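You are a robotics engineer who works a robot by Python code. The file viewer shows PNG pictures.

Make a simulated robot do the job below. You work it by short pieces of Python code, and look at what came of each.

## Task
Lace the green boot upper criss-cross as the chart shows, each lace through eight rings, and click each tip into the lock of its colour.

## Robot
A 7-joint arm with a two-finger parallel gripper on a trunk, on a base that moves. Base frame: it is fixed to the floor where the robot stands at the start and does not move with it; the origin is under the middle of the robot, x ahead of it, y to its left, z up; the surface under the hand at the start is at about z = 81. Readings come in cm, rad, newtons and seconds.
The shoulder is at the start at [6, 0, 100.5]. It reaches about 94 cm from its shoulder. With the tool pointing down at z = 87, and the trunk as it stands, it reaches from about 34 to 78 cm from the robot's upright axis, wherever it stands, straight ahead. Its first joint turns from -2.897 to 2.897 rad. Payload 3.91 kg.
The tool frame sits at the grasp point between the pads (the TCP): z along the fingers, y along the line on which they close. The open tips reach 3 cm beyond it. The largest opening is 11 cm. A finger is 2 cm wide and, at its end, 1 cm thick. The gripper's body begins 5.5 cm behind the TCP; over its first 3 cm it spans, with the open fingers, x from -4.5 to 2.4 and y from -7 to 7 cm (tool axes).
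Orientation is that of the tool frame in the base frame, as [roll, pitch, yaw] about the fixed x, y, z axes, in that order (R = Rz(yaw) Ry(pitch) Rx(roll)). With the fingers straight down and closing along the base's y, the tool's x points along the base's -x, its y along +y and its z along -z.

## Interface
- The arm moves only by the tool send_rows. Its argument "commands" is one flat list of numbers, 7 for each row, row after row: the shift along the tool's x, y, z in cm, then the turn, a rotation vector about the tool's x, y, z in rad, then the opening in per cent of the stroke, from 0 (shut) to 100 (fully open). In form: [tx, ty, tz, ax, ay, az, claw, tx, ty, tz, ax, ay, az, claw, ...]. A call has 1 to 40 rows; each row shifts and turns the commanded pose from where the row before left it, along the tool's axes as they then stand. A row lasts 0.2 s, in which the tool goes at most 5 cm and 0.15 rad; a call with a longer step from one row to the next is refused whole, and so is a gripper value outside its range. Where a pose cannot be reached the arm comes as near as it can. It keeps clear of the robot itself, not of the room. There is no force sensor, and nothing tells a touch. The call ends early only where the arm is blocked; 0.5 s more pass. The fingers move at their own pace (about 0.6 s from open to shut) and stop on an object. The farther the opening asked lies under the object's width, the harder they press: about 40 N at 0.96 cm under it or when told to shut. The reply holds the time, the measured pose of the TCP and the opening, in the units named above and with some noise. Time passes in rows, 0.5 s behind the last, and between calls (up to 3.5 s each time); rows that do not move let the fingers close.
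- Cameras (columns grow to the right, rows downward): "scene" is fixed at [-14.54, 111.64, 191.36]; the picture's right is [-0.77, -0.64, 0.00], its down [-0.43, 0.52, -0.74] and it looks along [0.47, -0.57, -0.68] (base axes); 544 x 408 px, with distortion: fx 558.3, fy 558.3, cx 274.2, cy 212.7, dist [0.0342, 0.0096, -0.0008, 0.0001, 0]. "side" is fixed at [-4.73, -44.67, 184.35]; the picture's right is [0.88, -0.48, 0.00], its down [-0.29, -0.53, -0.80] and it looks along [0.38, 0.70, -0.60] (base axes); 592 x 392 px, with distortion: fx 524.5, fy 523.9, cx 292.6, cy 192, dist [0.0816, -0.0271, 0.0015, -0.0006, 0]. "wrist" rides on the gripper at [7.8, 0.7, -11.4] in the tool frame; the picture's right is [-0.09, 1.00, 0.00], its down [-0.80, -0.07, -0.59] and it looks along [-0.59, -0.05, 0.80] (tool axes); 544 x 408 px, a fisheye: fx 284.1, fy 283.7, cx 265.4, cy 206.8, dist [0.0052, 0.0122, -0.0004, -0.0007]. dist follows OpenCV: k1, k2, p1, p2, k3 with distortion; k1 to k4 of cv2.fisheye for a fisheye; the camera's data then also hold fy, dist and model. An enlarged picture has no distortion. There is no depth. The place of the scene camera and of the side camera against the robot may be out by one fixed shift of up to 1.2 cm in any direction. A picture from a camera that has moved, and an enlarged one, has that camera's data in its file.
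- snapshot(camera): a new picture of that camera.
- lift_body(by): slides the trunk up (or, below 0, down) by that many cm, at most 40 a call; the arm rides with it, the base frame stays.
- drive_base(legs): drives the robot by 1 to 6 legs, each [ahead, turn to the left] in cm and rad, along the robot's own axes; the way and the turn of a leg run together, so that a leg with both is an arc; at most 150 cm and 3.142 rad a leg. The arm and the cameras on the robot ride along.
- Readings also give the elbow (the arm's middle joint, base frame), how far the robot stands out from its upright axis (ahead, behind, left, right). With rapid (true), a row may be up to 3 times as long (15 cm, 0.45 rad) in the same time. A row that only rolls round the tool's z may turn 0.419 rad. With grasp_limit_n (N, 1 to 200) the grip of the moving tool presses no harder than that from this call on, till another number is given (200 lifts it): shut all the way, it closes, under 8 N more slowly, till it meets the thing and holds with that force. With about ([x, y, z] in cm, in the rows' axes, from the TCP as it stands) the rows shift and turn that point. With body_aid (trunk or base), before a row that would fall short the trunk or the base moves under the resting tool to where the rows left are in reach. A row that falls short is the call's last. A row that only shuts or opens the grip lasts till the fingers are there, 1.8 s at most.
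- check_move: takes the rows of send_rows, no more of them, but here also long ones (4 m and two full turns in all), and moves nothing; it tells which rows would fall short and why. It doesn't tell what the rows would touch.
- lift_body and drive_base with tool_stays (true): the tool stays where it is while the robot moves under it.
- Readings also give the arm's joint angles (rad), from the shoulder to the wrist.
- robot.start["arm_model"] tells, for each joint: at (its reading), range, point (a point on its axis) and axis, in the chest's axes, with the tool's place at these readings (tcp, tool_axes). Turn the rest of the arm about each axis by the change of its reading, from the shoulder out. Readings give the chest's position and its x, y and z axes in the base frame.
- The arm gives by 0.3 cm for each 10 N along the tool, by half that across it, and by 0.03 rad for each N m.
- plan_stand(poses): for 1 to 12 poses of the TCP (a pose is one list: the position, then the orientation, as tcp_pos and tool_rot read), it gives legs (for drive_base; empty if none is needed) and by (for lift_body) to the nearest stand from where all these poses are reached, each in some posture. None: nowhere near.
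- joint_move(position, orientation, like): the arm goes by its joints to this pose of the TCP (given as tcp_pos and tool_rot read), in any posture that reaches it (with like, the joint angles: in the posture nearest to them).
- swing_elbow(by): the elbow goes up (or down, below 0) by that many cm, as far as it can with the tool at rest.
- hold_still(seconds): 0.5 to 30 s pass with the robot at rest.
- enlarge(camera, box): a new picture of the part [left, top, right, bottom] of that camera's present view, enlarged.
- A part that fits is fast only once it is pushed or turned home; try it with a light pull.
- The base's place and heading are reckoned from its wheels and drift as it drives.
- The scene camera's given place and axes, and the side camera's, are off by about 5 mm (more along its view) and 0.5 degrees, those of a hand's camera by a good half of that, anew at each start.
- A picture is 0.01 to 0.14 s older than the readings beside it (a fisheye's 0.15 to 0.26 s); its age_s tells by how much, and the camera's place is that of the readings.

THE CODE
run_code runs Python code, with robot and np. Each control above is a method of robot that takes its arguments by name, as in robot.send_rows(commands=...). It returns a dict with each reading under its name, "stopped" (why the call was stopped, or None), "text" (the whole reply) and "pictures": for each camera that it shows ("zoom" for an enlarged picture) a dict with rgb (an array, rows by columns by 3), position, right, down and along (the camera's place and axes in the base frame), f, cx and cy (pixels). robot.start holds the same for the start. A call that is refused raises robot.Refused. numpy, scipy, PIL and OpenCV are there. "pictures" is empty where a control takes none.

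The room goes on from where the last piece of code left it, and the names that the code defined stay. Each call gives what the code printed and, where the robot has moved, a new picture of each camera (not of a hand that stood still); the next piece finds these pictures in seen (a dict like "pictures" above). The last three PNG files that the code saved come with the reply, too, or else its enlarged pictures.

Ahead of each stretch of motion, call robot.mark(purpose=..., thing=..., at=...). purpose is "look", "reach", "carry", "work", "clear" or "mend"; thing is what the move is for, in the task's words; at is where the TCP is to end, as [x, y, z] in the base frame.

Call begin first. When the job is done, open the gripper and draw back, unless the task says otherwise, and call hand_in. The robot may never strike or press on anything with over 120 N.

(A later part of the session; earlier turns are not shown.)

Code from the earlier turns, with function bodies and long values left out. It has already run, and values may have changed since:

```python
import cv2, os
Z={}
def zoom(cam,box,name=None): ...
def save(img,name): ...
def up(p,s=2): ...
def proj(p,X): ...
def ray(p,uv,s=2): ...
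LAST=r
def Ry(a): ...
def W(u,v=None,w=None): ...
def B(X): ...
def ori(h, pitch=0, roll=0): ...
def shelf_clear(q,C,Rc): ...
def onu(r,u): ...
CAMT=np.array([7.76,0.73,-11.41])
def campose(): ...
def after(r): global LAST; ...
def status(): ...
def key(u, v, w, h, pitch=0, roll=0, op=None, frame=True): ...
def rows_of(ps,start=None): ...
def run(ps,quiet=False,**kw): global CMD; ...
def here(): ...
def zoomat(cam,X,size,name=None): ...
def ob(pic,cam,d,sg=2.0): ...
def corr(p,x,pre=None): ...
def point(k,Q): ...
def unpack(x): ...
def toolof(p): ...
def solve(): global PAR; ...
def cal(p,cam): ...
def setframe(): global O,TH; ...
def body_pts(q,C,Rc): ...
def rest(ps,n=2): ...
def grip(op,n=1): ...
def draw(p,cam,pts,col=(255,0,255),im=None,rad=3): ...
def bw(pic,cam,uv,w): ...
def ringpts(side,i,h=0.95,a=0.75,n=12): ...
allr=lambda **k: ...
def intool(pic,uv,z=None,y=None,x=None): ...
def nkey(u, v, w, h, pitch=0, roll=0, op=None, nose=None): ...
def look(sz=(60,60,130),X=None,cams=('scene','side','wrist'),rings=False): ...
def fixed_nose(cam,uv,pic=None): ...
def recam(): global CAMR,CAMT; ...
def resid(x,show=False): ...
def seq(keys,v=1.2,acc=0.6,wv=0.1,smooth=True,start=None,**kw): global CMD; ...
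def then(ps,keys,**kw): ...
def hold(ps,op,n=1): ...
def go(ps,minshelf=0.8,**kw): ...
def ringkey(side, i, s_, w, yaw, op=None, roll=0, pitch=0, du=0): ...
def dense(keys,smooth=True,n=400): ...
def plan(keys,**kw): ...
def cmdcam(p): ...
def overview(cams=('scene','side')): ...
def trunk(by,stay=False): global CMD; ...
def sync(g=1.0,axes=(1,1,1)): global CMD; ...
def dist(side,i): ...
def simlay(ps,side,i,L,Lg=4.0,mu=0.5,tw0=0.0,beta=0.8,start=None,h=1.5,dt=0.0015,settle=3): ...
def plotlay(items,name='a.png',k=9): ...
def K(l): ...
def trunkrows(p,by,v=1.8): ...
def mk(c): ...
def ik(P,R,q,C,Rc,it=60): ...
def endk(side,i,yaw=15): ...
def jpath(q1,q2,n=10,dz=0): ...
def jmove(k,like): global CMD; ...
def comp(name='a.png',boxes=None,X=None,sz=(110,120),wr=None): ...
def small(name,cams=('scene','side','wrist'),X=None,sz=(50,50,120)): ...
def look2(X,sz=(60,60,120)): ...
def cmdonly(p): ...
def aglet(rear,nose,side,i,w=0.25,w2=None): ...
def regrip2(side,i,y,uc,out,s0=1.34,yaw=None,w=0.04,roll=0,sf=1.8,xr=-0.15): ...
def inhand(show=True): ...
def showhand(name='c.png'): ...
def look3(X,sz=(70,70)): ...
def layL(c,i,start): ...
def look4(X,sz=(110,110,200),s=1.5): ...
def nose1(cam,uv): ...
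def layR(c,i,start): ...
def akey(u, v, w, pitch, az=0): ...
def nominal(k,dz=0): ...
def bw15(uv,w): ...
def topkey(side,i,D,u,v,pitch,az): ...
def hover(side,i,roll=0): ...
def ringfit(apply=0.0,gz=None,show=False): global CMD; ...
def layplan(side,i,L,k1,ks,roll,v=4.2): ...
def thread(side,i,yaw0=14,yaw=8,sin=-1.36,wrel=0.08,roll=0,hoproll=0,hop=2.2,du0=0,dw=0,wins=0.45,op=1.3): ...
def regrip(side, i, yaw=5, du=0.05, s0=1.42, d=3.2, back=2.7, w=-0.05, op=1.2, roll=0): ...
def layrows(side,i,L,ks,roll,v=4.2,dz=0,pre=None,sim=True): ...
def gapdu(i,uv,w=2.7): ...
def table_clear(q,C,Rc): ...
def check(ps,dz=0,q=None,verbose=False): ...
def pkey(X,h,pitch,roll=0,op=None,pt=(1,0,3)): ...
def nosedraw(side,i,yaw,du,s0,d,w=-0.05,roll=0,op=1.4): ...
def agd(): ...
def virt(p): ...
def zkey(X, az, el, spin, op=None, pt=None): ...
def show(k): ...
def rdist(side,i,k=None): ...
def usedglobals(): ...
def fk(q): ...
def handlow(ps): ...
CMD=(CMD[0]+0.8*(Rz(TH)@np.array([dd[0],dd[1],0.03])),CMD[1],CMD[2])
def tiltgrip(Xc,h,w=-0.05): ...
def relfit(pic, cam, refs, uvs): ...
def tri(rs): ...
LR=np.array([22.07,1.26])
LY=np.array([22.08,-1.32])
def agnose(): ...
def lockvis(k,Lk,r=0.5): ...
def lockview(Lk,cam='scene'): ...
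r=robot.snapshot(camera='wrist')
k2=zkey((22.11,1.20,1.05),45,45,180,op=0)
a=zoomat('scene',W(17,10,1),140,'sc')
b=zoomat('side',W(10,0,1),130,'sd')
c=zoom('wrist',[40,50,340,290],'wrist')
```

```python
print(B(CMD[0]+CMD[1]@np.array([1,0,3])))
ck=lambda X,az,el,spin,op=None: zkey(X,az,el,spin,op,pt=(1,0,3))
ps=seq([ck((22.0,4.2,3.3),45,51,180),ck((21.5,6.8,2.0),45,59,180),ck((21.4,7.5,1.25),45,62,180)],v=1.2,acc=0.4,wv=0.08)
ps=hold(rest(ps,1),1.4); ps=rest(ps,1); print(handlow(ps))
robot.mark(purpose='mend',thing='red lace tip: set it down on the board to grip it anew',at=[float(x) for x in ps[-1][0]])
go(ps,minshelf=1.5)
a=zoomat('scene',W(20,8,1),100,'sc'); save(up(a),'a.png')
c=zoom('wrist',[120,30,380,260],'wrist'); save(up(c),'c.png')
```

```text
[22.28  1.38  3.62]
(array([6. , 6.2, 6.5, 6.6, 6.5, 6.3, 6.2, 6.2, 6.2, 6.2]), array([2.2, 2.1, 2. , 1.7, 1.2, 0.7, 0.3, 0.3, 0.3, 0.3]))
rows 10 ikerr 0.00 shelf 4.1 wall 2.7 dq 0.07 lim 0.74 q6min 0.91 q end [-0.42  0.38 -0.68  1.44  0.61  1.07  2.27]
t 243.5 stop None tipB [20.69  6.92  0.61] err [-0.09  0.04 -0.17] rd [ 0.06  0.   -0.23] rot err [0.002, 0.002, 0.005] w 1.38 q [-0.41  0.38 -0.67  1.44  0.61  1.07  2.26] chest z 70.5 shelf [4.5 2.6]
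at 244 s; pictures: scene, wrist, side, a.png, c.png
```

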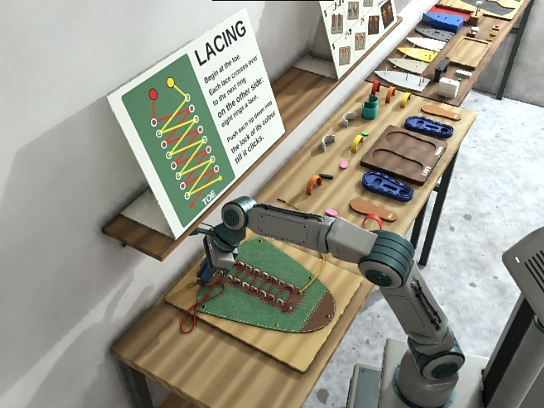

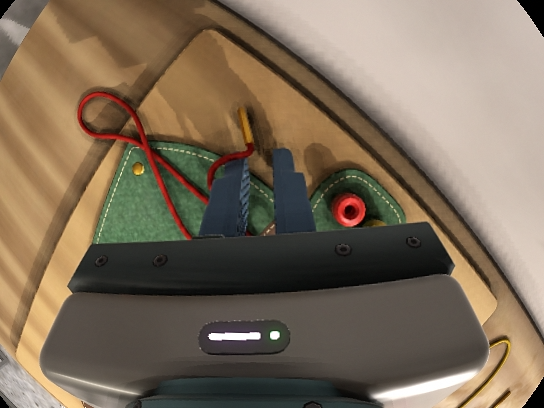

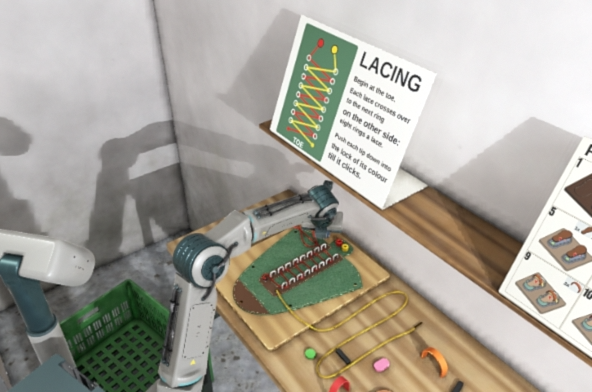

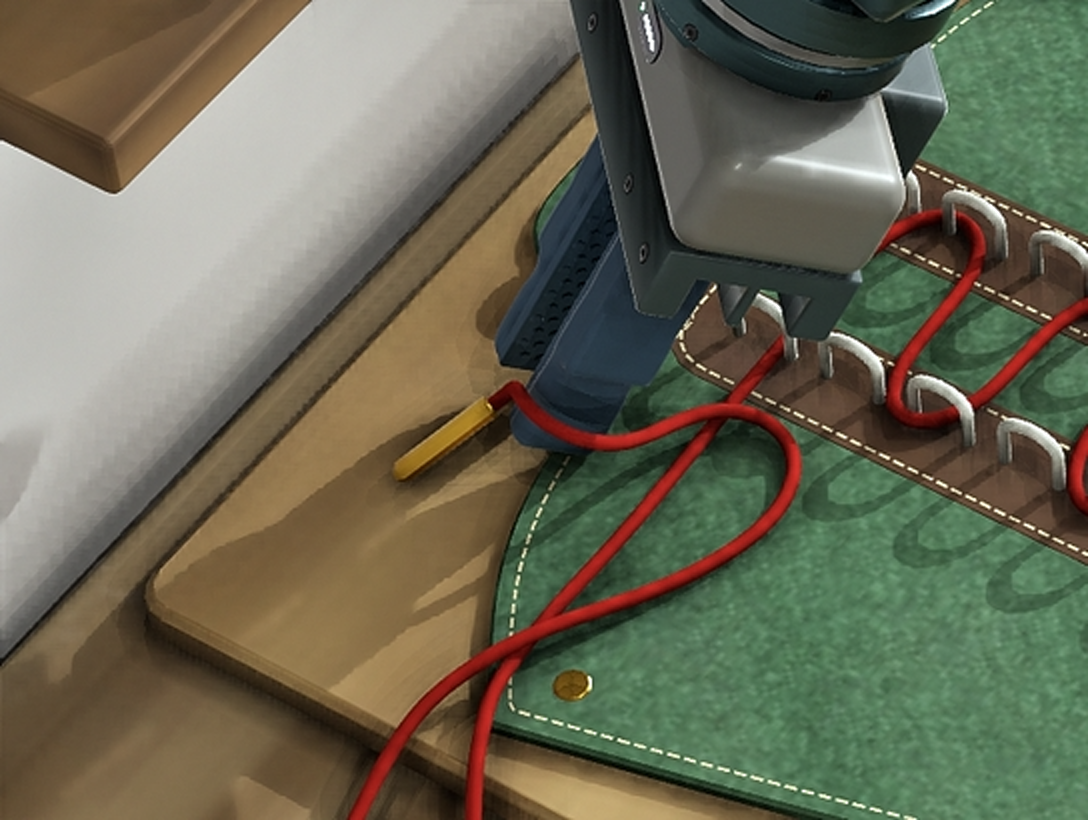

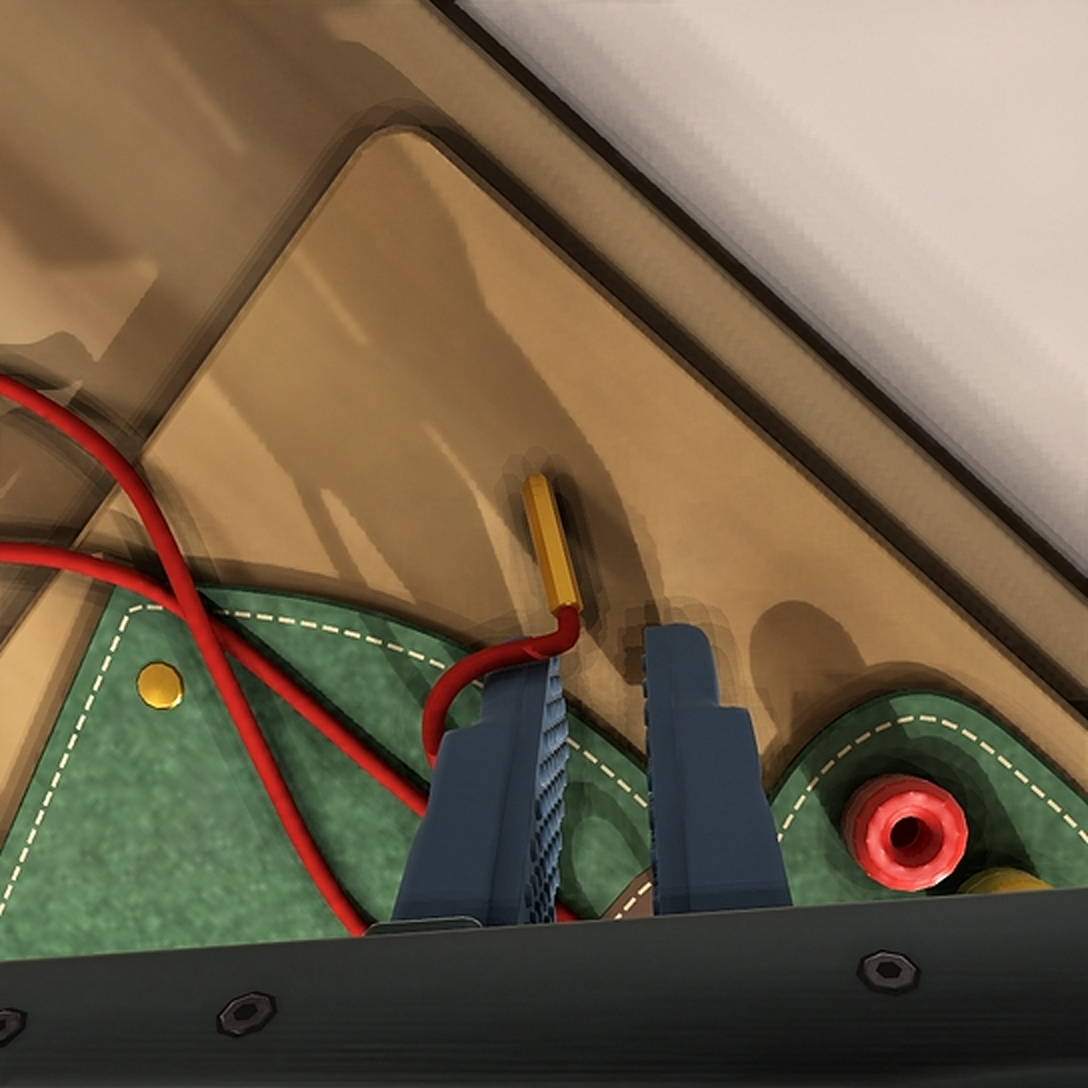

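```python
X=CMD[0]+CMD[1]@np.array([1,-0.9,3])
a=zoomat('scene',X,28,'sc'); save(up(a),'a.png')
b=zoomat('side',X,28,'sd'); save(up(b),'b.png')
c=zoomat('wrist',X,70,'wrist'); save(up(c),'c.png')
```

```text
at 244 s; pictures: a.png, b.png, c.png
```

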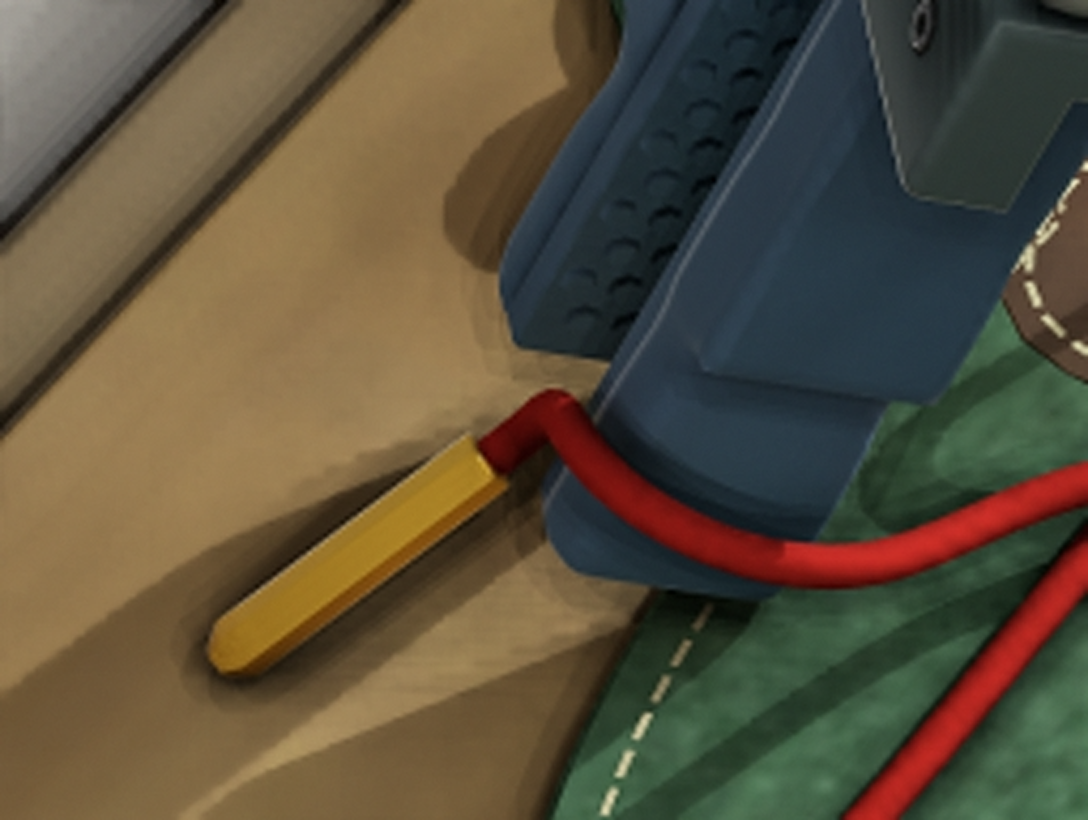

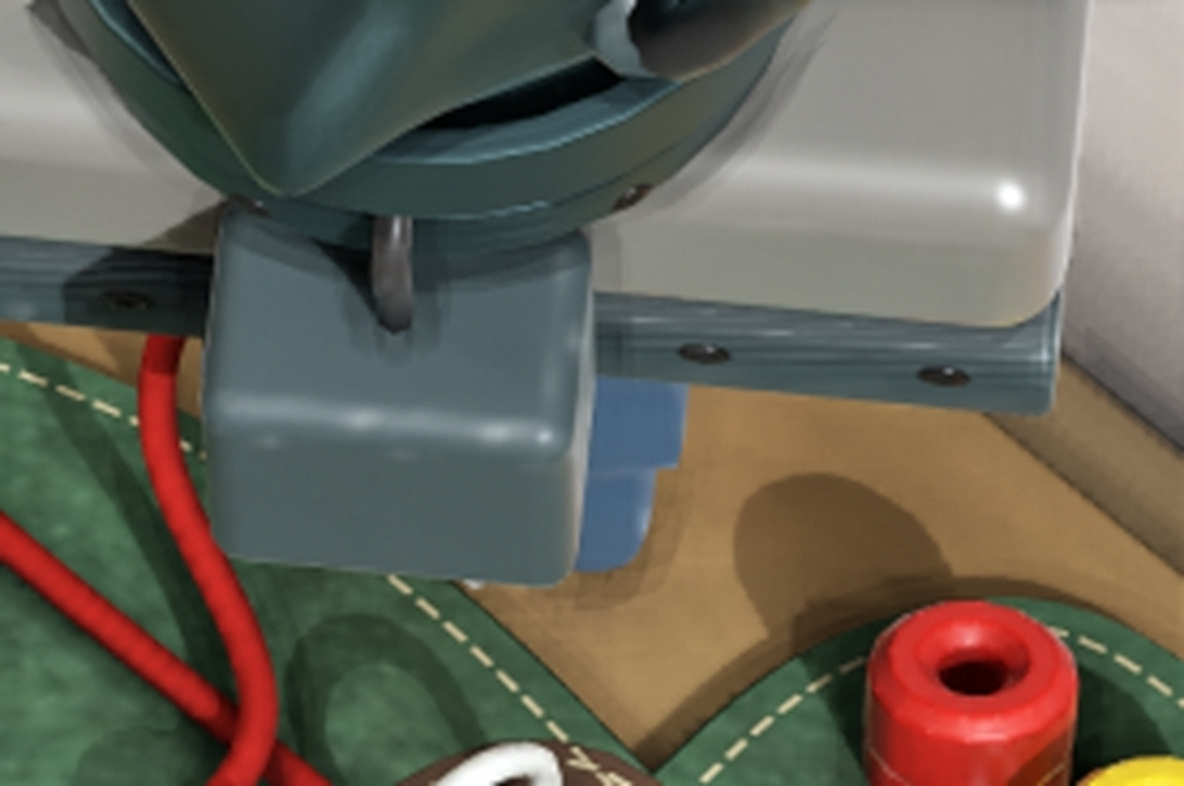

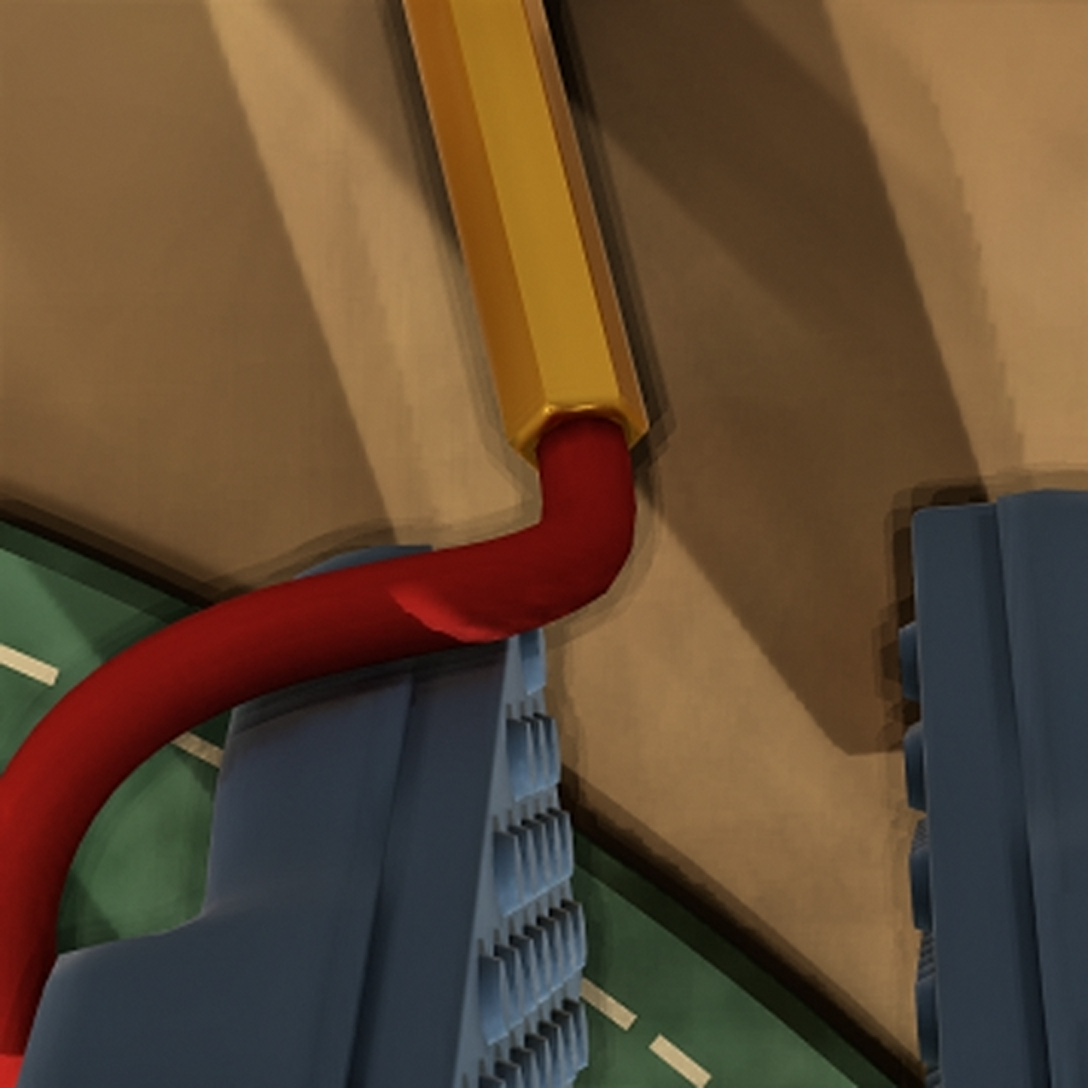

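```python
ps=seq([ck((20.7,6.6,1.7),45,62,180),ck((19.9,5.9,4.0),45,58,180)],v=1.0,acc=0.4,wv=0.08); print(handlow(ps))
go(rest(ps,2),minshelf=1.5)
a=zoomat('scene',W(21.5,8.5,0.3),50,'sc'); save(up(a),'a.png')
c=zoomat('wrist',W(21.5,8.5,0),130,'wrist'); save(up(c),'c.png')
```

```text
(array([6.4, 6.8, 7.3, 7.9, 8.3]), array([0.5, 1. , 1.8, 2.5, 2.9]))
rows 7 ikerr 0.00 shelf 2.7 wall 3.1 dq 0.03 lim 0.74 q6min 1.04 q end [-0.42  0.28 -0.68  1.5   0.61  1.04  2.23]
t 245.7 stop None tipB [19.21  5.31  3.4 ] err [-0.1   0.   -0.07] rd [-0.07 -0.11 -0.08] rot err [0.001, 0.002, 0.005] w 1.38 q [-0.41  0.28 -0.68  1.51  0.62  1.03  2.23] chest z 70.5 shelf [2.8 5. ]
at 246 s; pictures: scene, wrist, side, a.png, c.png
```

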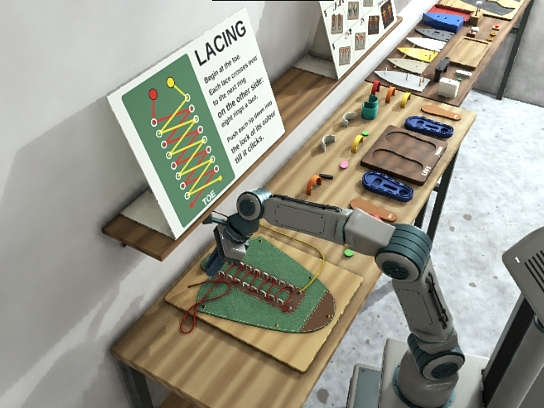

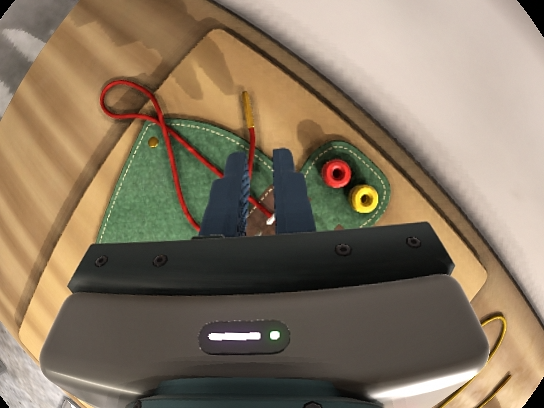

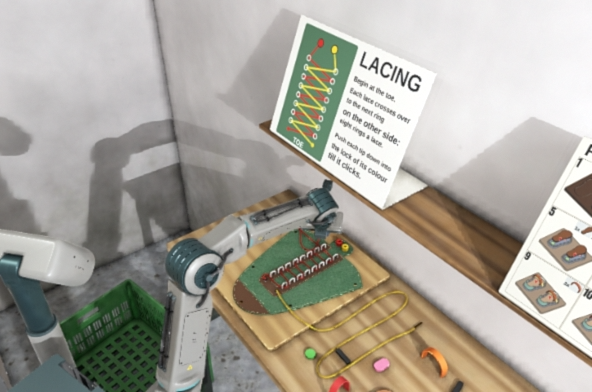

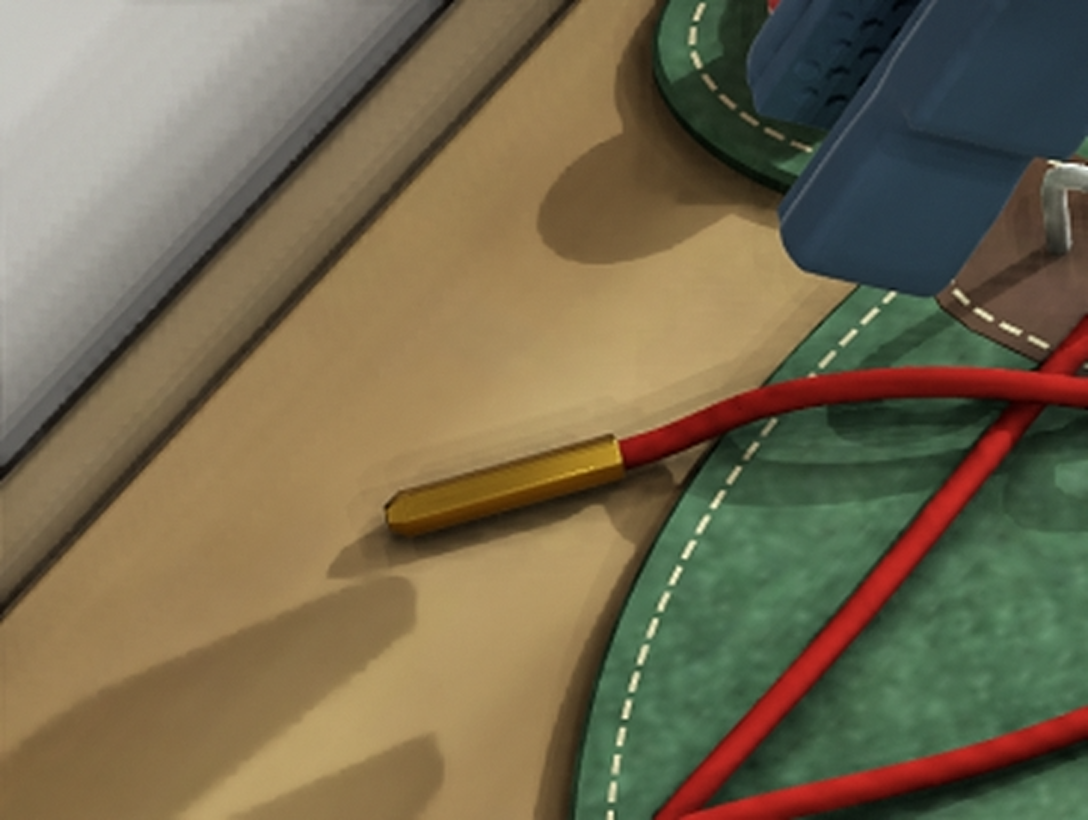

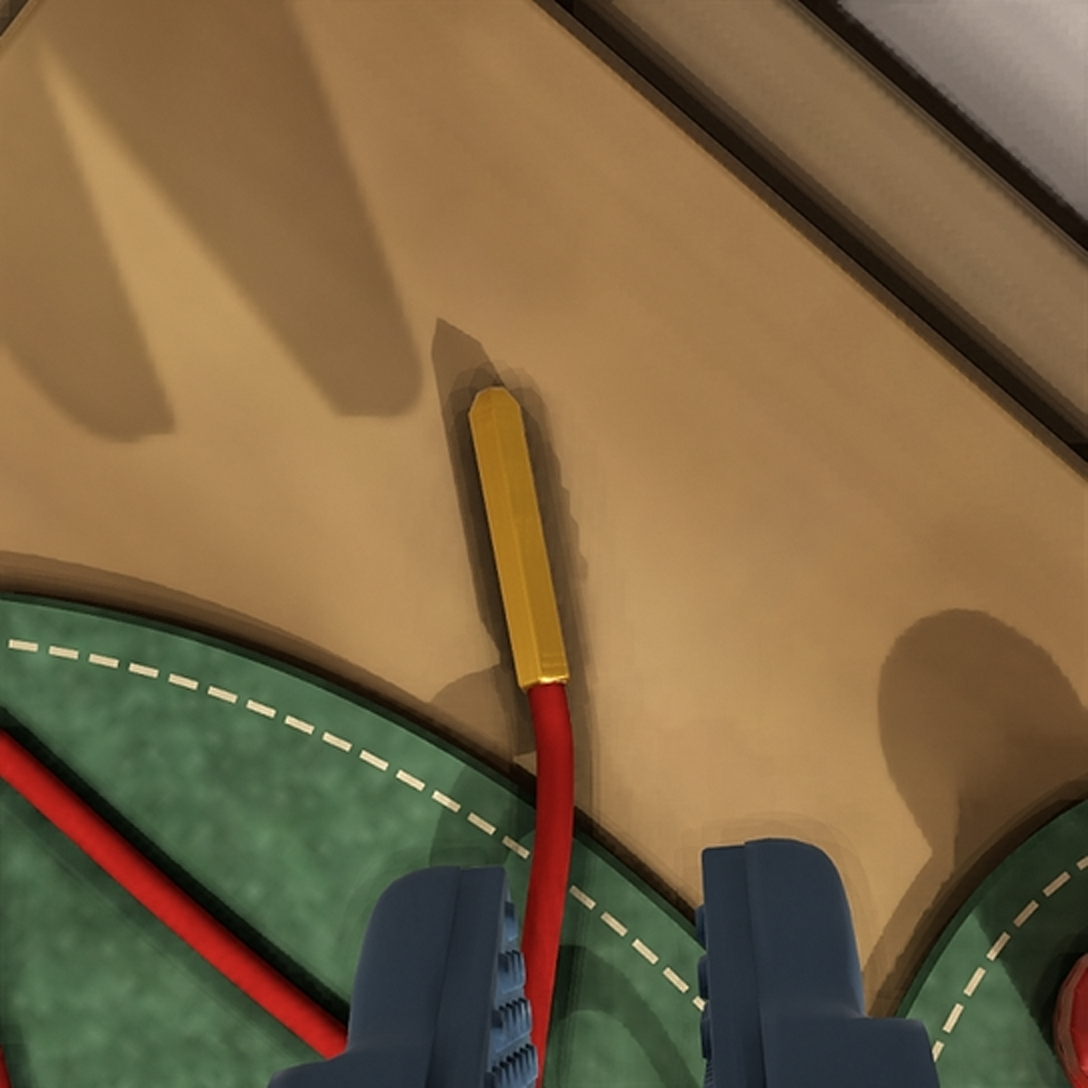

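```python
zl=zoomat('wrist',W(22.07,0,1),90,'w_lock3'); save(up(zl),'a.png')
pw=cmdonly(Z['wrist'])
for nm,uw,us in (('rear',(546,685),(620,450)),('nose',(495,388),(388,520))):
    print(nm,tri([ray(cal(pw,'wrist'),uw),ray(cal(Z['sc'],'scene'),us)]),[bw(pw,'wrist',uw,w_) for w_ in (0.05,0.3)],[bw(Z['sc'],'scene',us,w_) for w_ in (0.05,0.3)])
print(proj(cal(cmdonly(zl),'wrist'),np.array([W(*LR,1.35),W(*LY,1.35)]))*2+.5)
```

```text
rear (array([20.86,  7.8 ,  0.02]), [0.093, 0.093]) [array([20.94,  7.85,  0.05]), array([20.92,  7.8 ,  0.3 ])] [array([20.76,  7.78,  0.05]), array([20.61,  7.94,  0.3 ])]
nose (array([22.63,  9.98, -0.06]), [0.125, 0.125]) [array([22.73, 10.01,  0.05]), array([22.68,  9.93,  0.3 ])] [array([22.44, 10.02,  0.05]), array([22.29, 10.17,  0.3 ])]
[[308.58 407.79]
 [630.16 684.89]]
at 246 s; pictures: a.png
```

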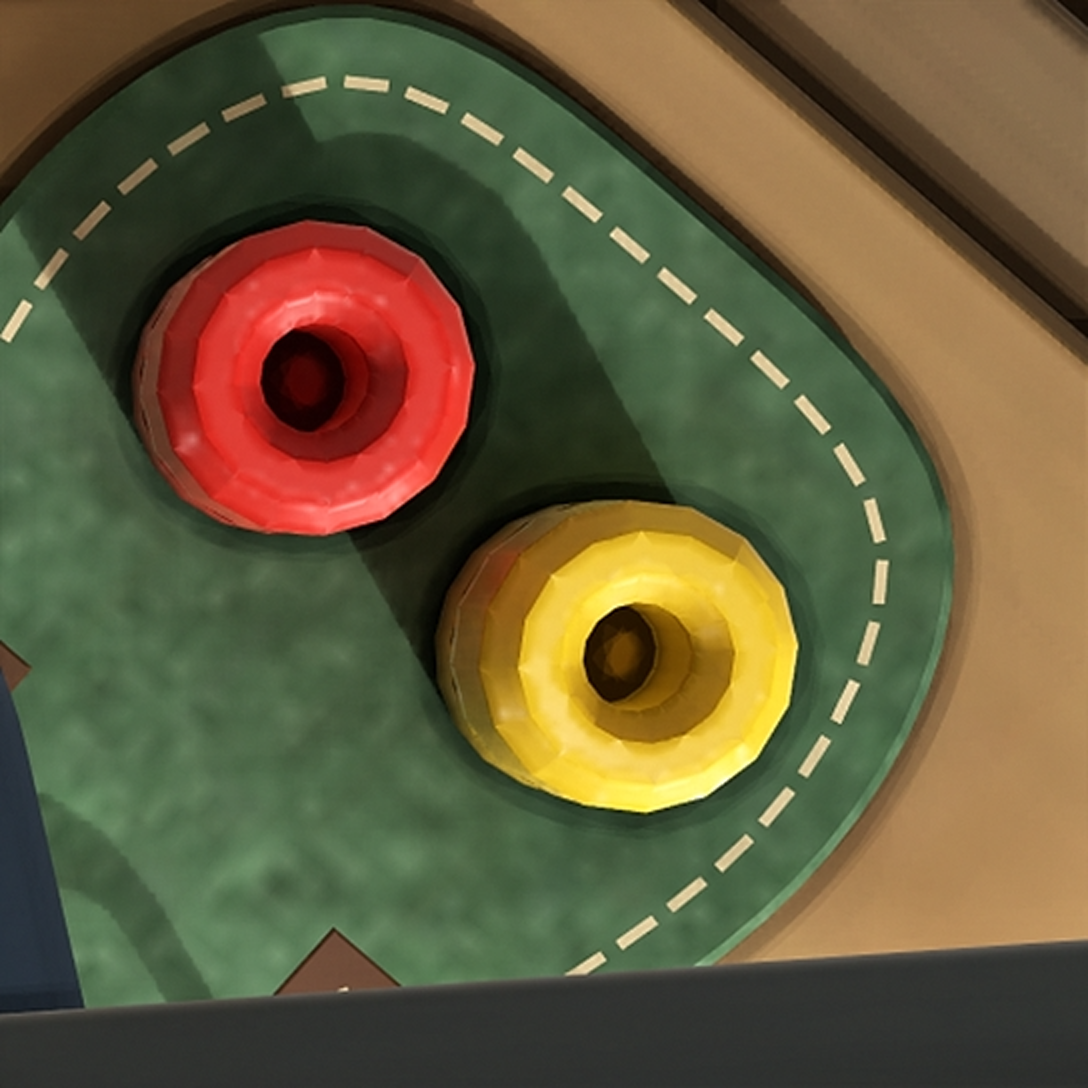

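```python
P,R=CMD[:2]; Xc=P+R@np.array([6,0.7,-11])
for cam,nm in (('scene','a.png'),('side','b.png')):
    z=zoomat(cam,Xc,70); c=cal(z,cam); im=up(z).copy()
    box=[(x,0.7+y,zz) for x in (5.5,10.3) for y in(-2.5,2.5) for zz in(-11,-14)]
    for i_,b1 in enumerate(box):
        for b2 in box[i_+1:]:
            if sum(abs(np.array(b1)-b2)>1e-6)==1:
                u1=proj(c,P+R@np.array(b1))*2; u2=proj(c,P+R@np.array(b2))*2; cv2.line(im,tuple(u1.astype(int)),tuple(u2.astype(int)),(255,0,255),1)
    u=proj(c,P+R@CAMT)*2; cv2.circle(im,tuple(u.astype(int)),4,(0,255,255),-1); save(im,nm)
```

```text
at 246 s; pictures: a.png, b.png
```

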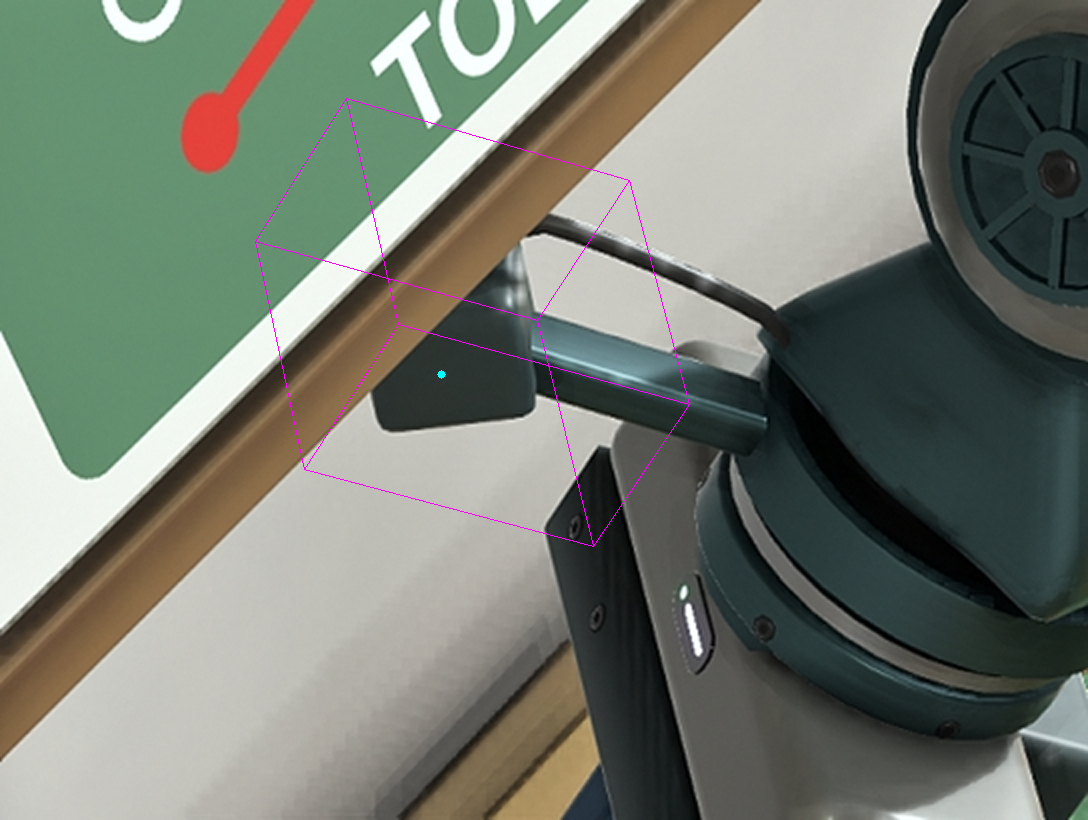

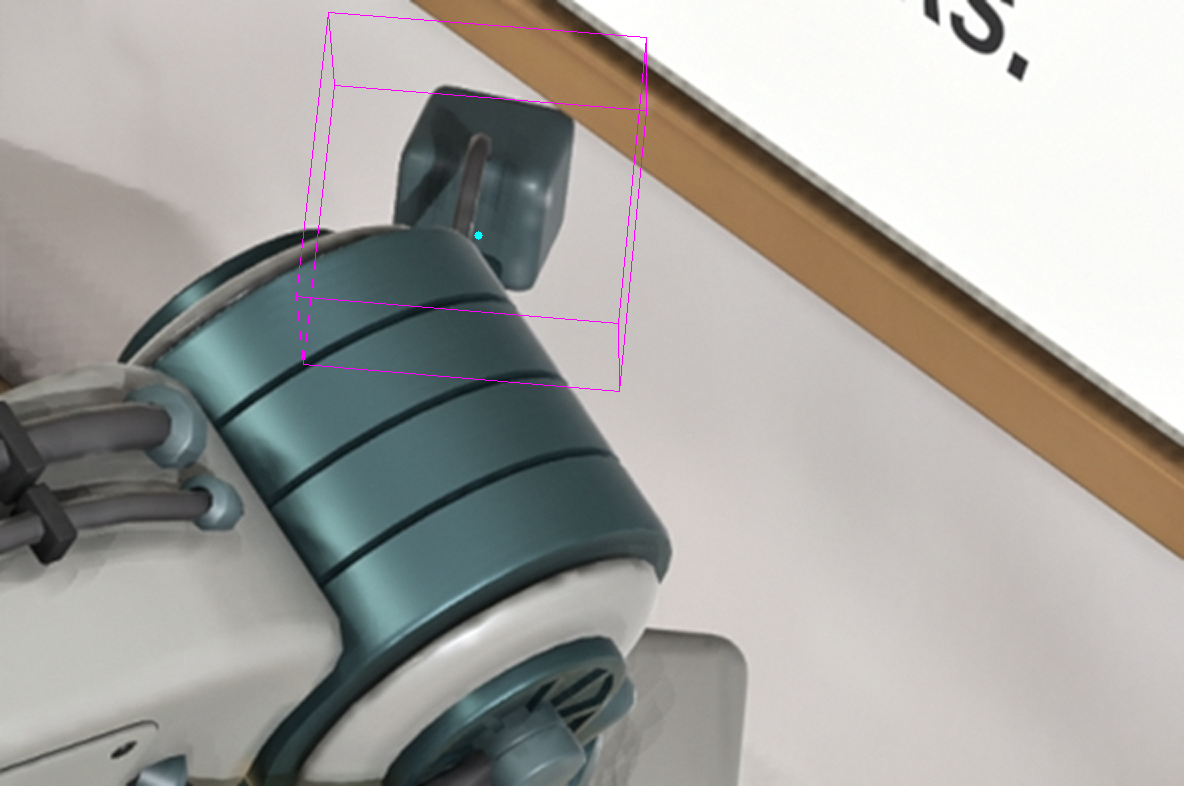

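```python
hd=51.5; dv_=np.array([np.cos(np.radians(hd)),np.sin(np.radians(hd))]); RE=np.array([20.75,7.79]); Xc=RE+0.45*dv_
tk=lambda X,az,el,spin,op=None: zkey(X,az,el,spin,op,pt=(0,0,3))
ps=seq([tk((19.6,6,3.6),47,54,120),tk((20.4,7.2,3.2),50,49,50),ck((*(Xc-0.1*dv_),1.4),hd,45,5),ck((*Xc,0.7),hd,45,0)],v=2.5,acc=0.6,wv=0.145); print(handlow(ps))
robot.mark(purpose='mend',thing='red lace tip: grip its rear end anew',at=[float(x) for x in ck((*Xc,-0.25),hd,45,0)[0]])
go(rest(ps,2),minshelf=1.5)
def tipview(pts,X,cam='scene',sz=32):
    P,R=CMD[:2]; z=zoomat(cam,W(*X),sz,'lk'); c=cal(z,cam); im=up(z).copy(); hw=LAST['width']/2+0.03
    for Y in [P+R@np.array([x,y,3]) for x in(1,-1) for y in(hw,-hw)]+[W(*p) for p in pts]:
        u=proj(c,Y)*2+.5; print(u.round(0),end=' '); cv2.circle(im,(int(u[0]),int(u[1])),3,(0,255,255),-1)
    save(im,'b.png'); Pm,_=here(); print('\nreadings',B(Pm)-B(CMD[0]),B(LAST['tcp_pos'])-B(CMD[0]))
    zw=zoomat('wrist',W(*X),90,'wrist'); im=up(zw).copy(); cw=cal(cmdonly(zw),'wrist')
    for p in pts:
        u=proj(cw,W(*p))*2+.5; print(u.round(0),end=' '); cv2.circle(im,(int(u[0]),int(u[1])),3,(0,255,255),-1)
    save(im,'c.png')
tipview([(*RE,0.05),(*(RE+2.8*dv_),0.05)],(*Xc,0.5))
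```

```text
(array([8.1, 7.8, 7.3, 6.9, 6.5, 6.1, 5.9, 5.7, 5.6, 5.5, 5.6, 5.7, 5.7, 5.4, 5.2, 5.1, 5. , 5.1, 5.2, 5.3, 5.5, 5.5, 5. , 4.7, 4.3, 4. ]), array([2.9, 2.9, 2.8, 2.8, 2.7, 2.7, 2.6, 2.6, 2.6, 2.6, 2.6, 2.6, 2.6, 2.5, 2.4, 2.2, 2.2, 2.1, 2. , 1.9, 1.8, 1.7, 1.5, 1.3, 1. , 0.7]))
rows 28 ikerr 0.00 shelf 2.7 wall 2.3 dq 0.16 lim 0.82 q6min 0.81 q end [-0.01  0.27 -0.18  1.61  0.81  0.81 -1.19]
t 251.5 stop None tipB [21.46  8.72  1.39] err [-0.01  0.02 -0.02] rd [-0.12  0.08 -0.2 ] rot err [-0.004, -0.001, 0.004] w 1.38 q [-0.02  0.27 -0.19  1.61  0.82  0.81 -1.2 ] chest z 70.49 shelf [7.6 2.2]
[554. 528.] [508. 399.] [366. 462.] [321. 332.] [592. 500.] [256. 594.] 
readings [-0.01  0.02 -0.02] [-0.12  0.08 -0.2 ]
[496. 411.] [539. 610.]
at 251 s; pictures: scene, wrist, side, b.png, c.png
```

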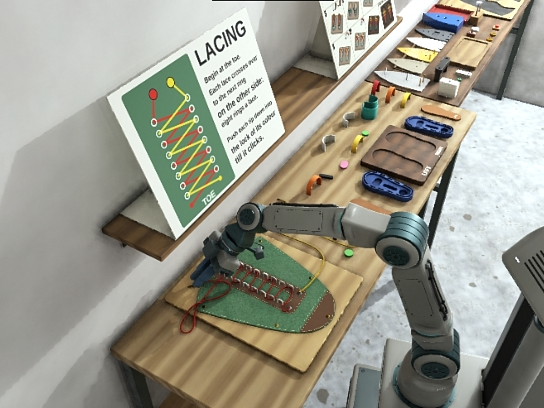

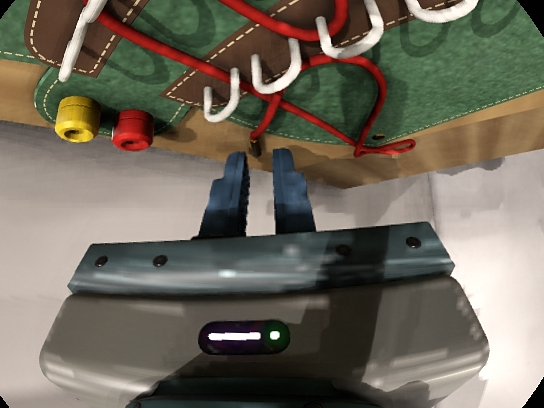

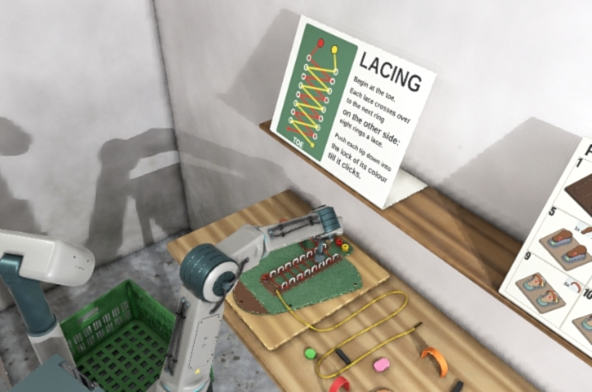

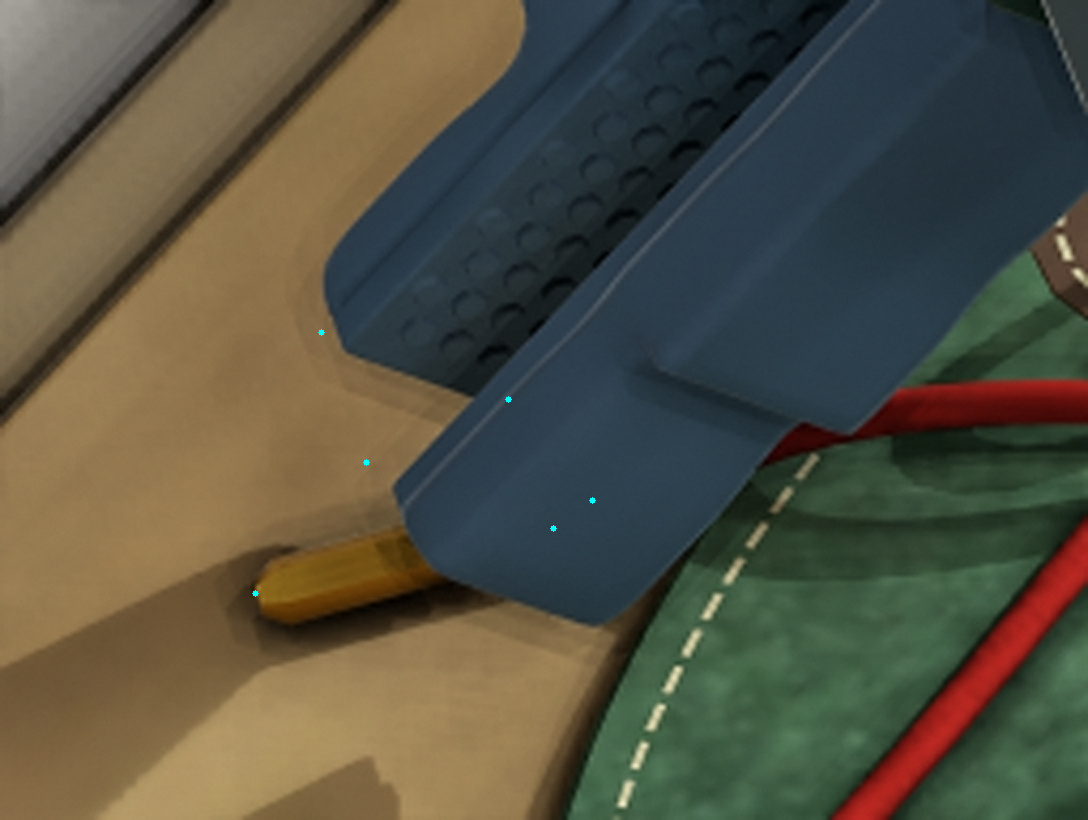

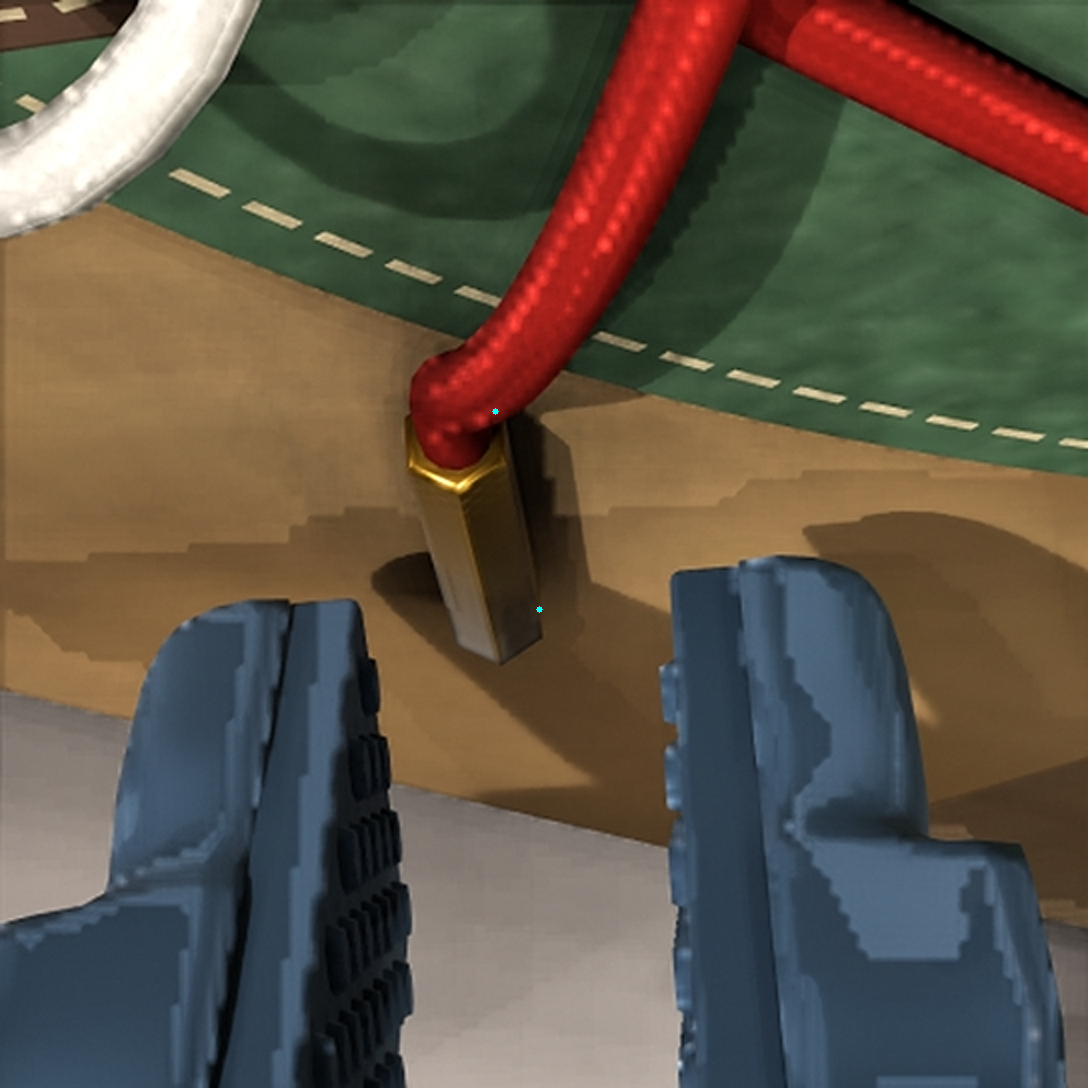

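```python
Xc2=Xc+0.16*np.array([0.78,-0.62])+0.08*dv_
ps=seq([ck((*Xc2,0.3),hd,45,0),ck((*Xc2,-0.22),hd,45,0)],v=0.5,acc=0.3); ps=hold(rest(ps,1),0,2)
go(ps,minshelf=1.5,grasp_limit_n=15)
tipview([(*RE,0.05),(*(RE+2.8*dv_),0.05)],(*Xc,0.5))
```

```text
rows 6 ikerr 0.00 shelf 7.8 wall 2.1 dq 0.01 lim 0.94 q6min 0.79 q end [-0.01  0.28 -0.19  1.63  0.83  0.79 -1.22]
t 253.2 stop None tipB [21.63  8.68  0.4 ] err [-0.02  0.01 -0.09] rd [-0.12  0.02  0.02] rot err [-0.0, -0.005, -0.001] w 0.46 q [-0.01  0.28 -0.18  1.63  0.84  0.79 -1.23] chest z 70.49 shelf [8.4 2.2]
[535. 548.] [518. 502.] [348. 483.] [332. 436.] [592. 500.] [256. 594.] 
readings [-0.02  0.01 -0.09] [-0.12  0.02  0.02]
[490. 390.] [528. 568.]
at 253 s; pictures: scene, wrist, side, b.png, c.png
```

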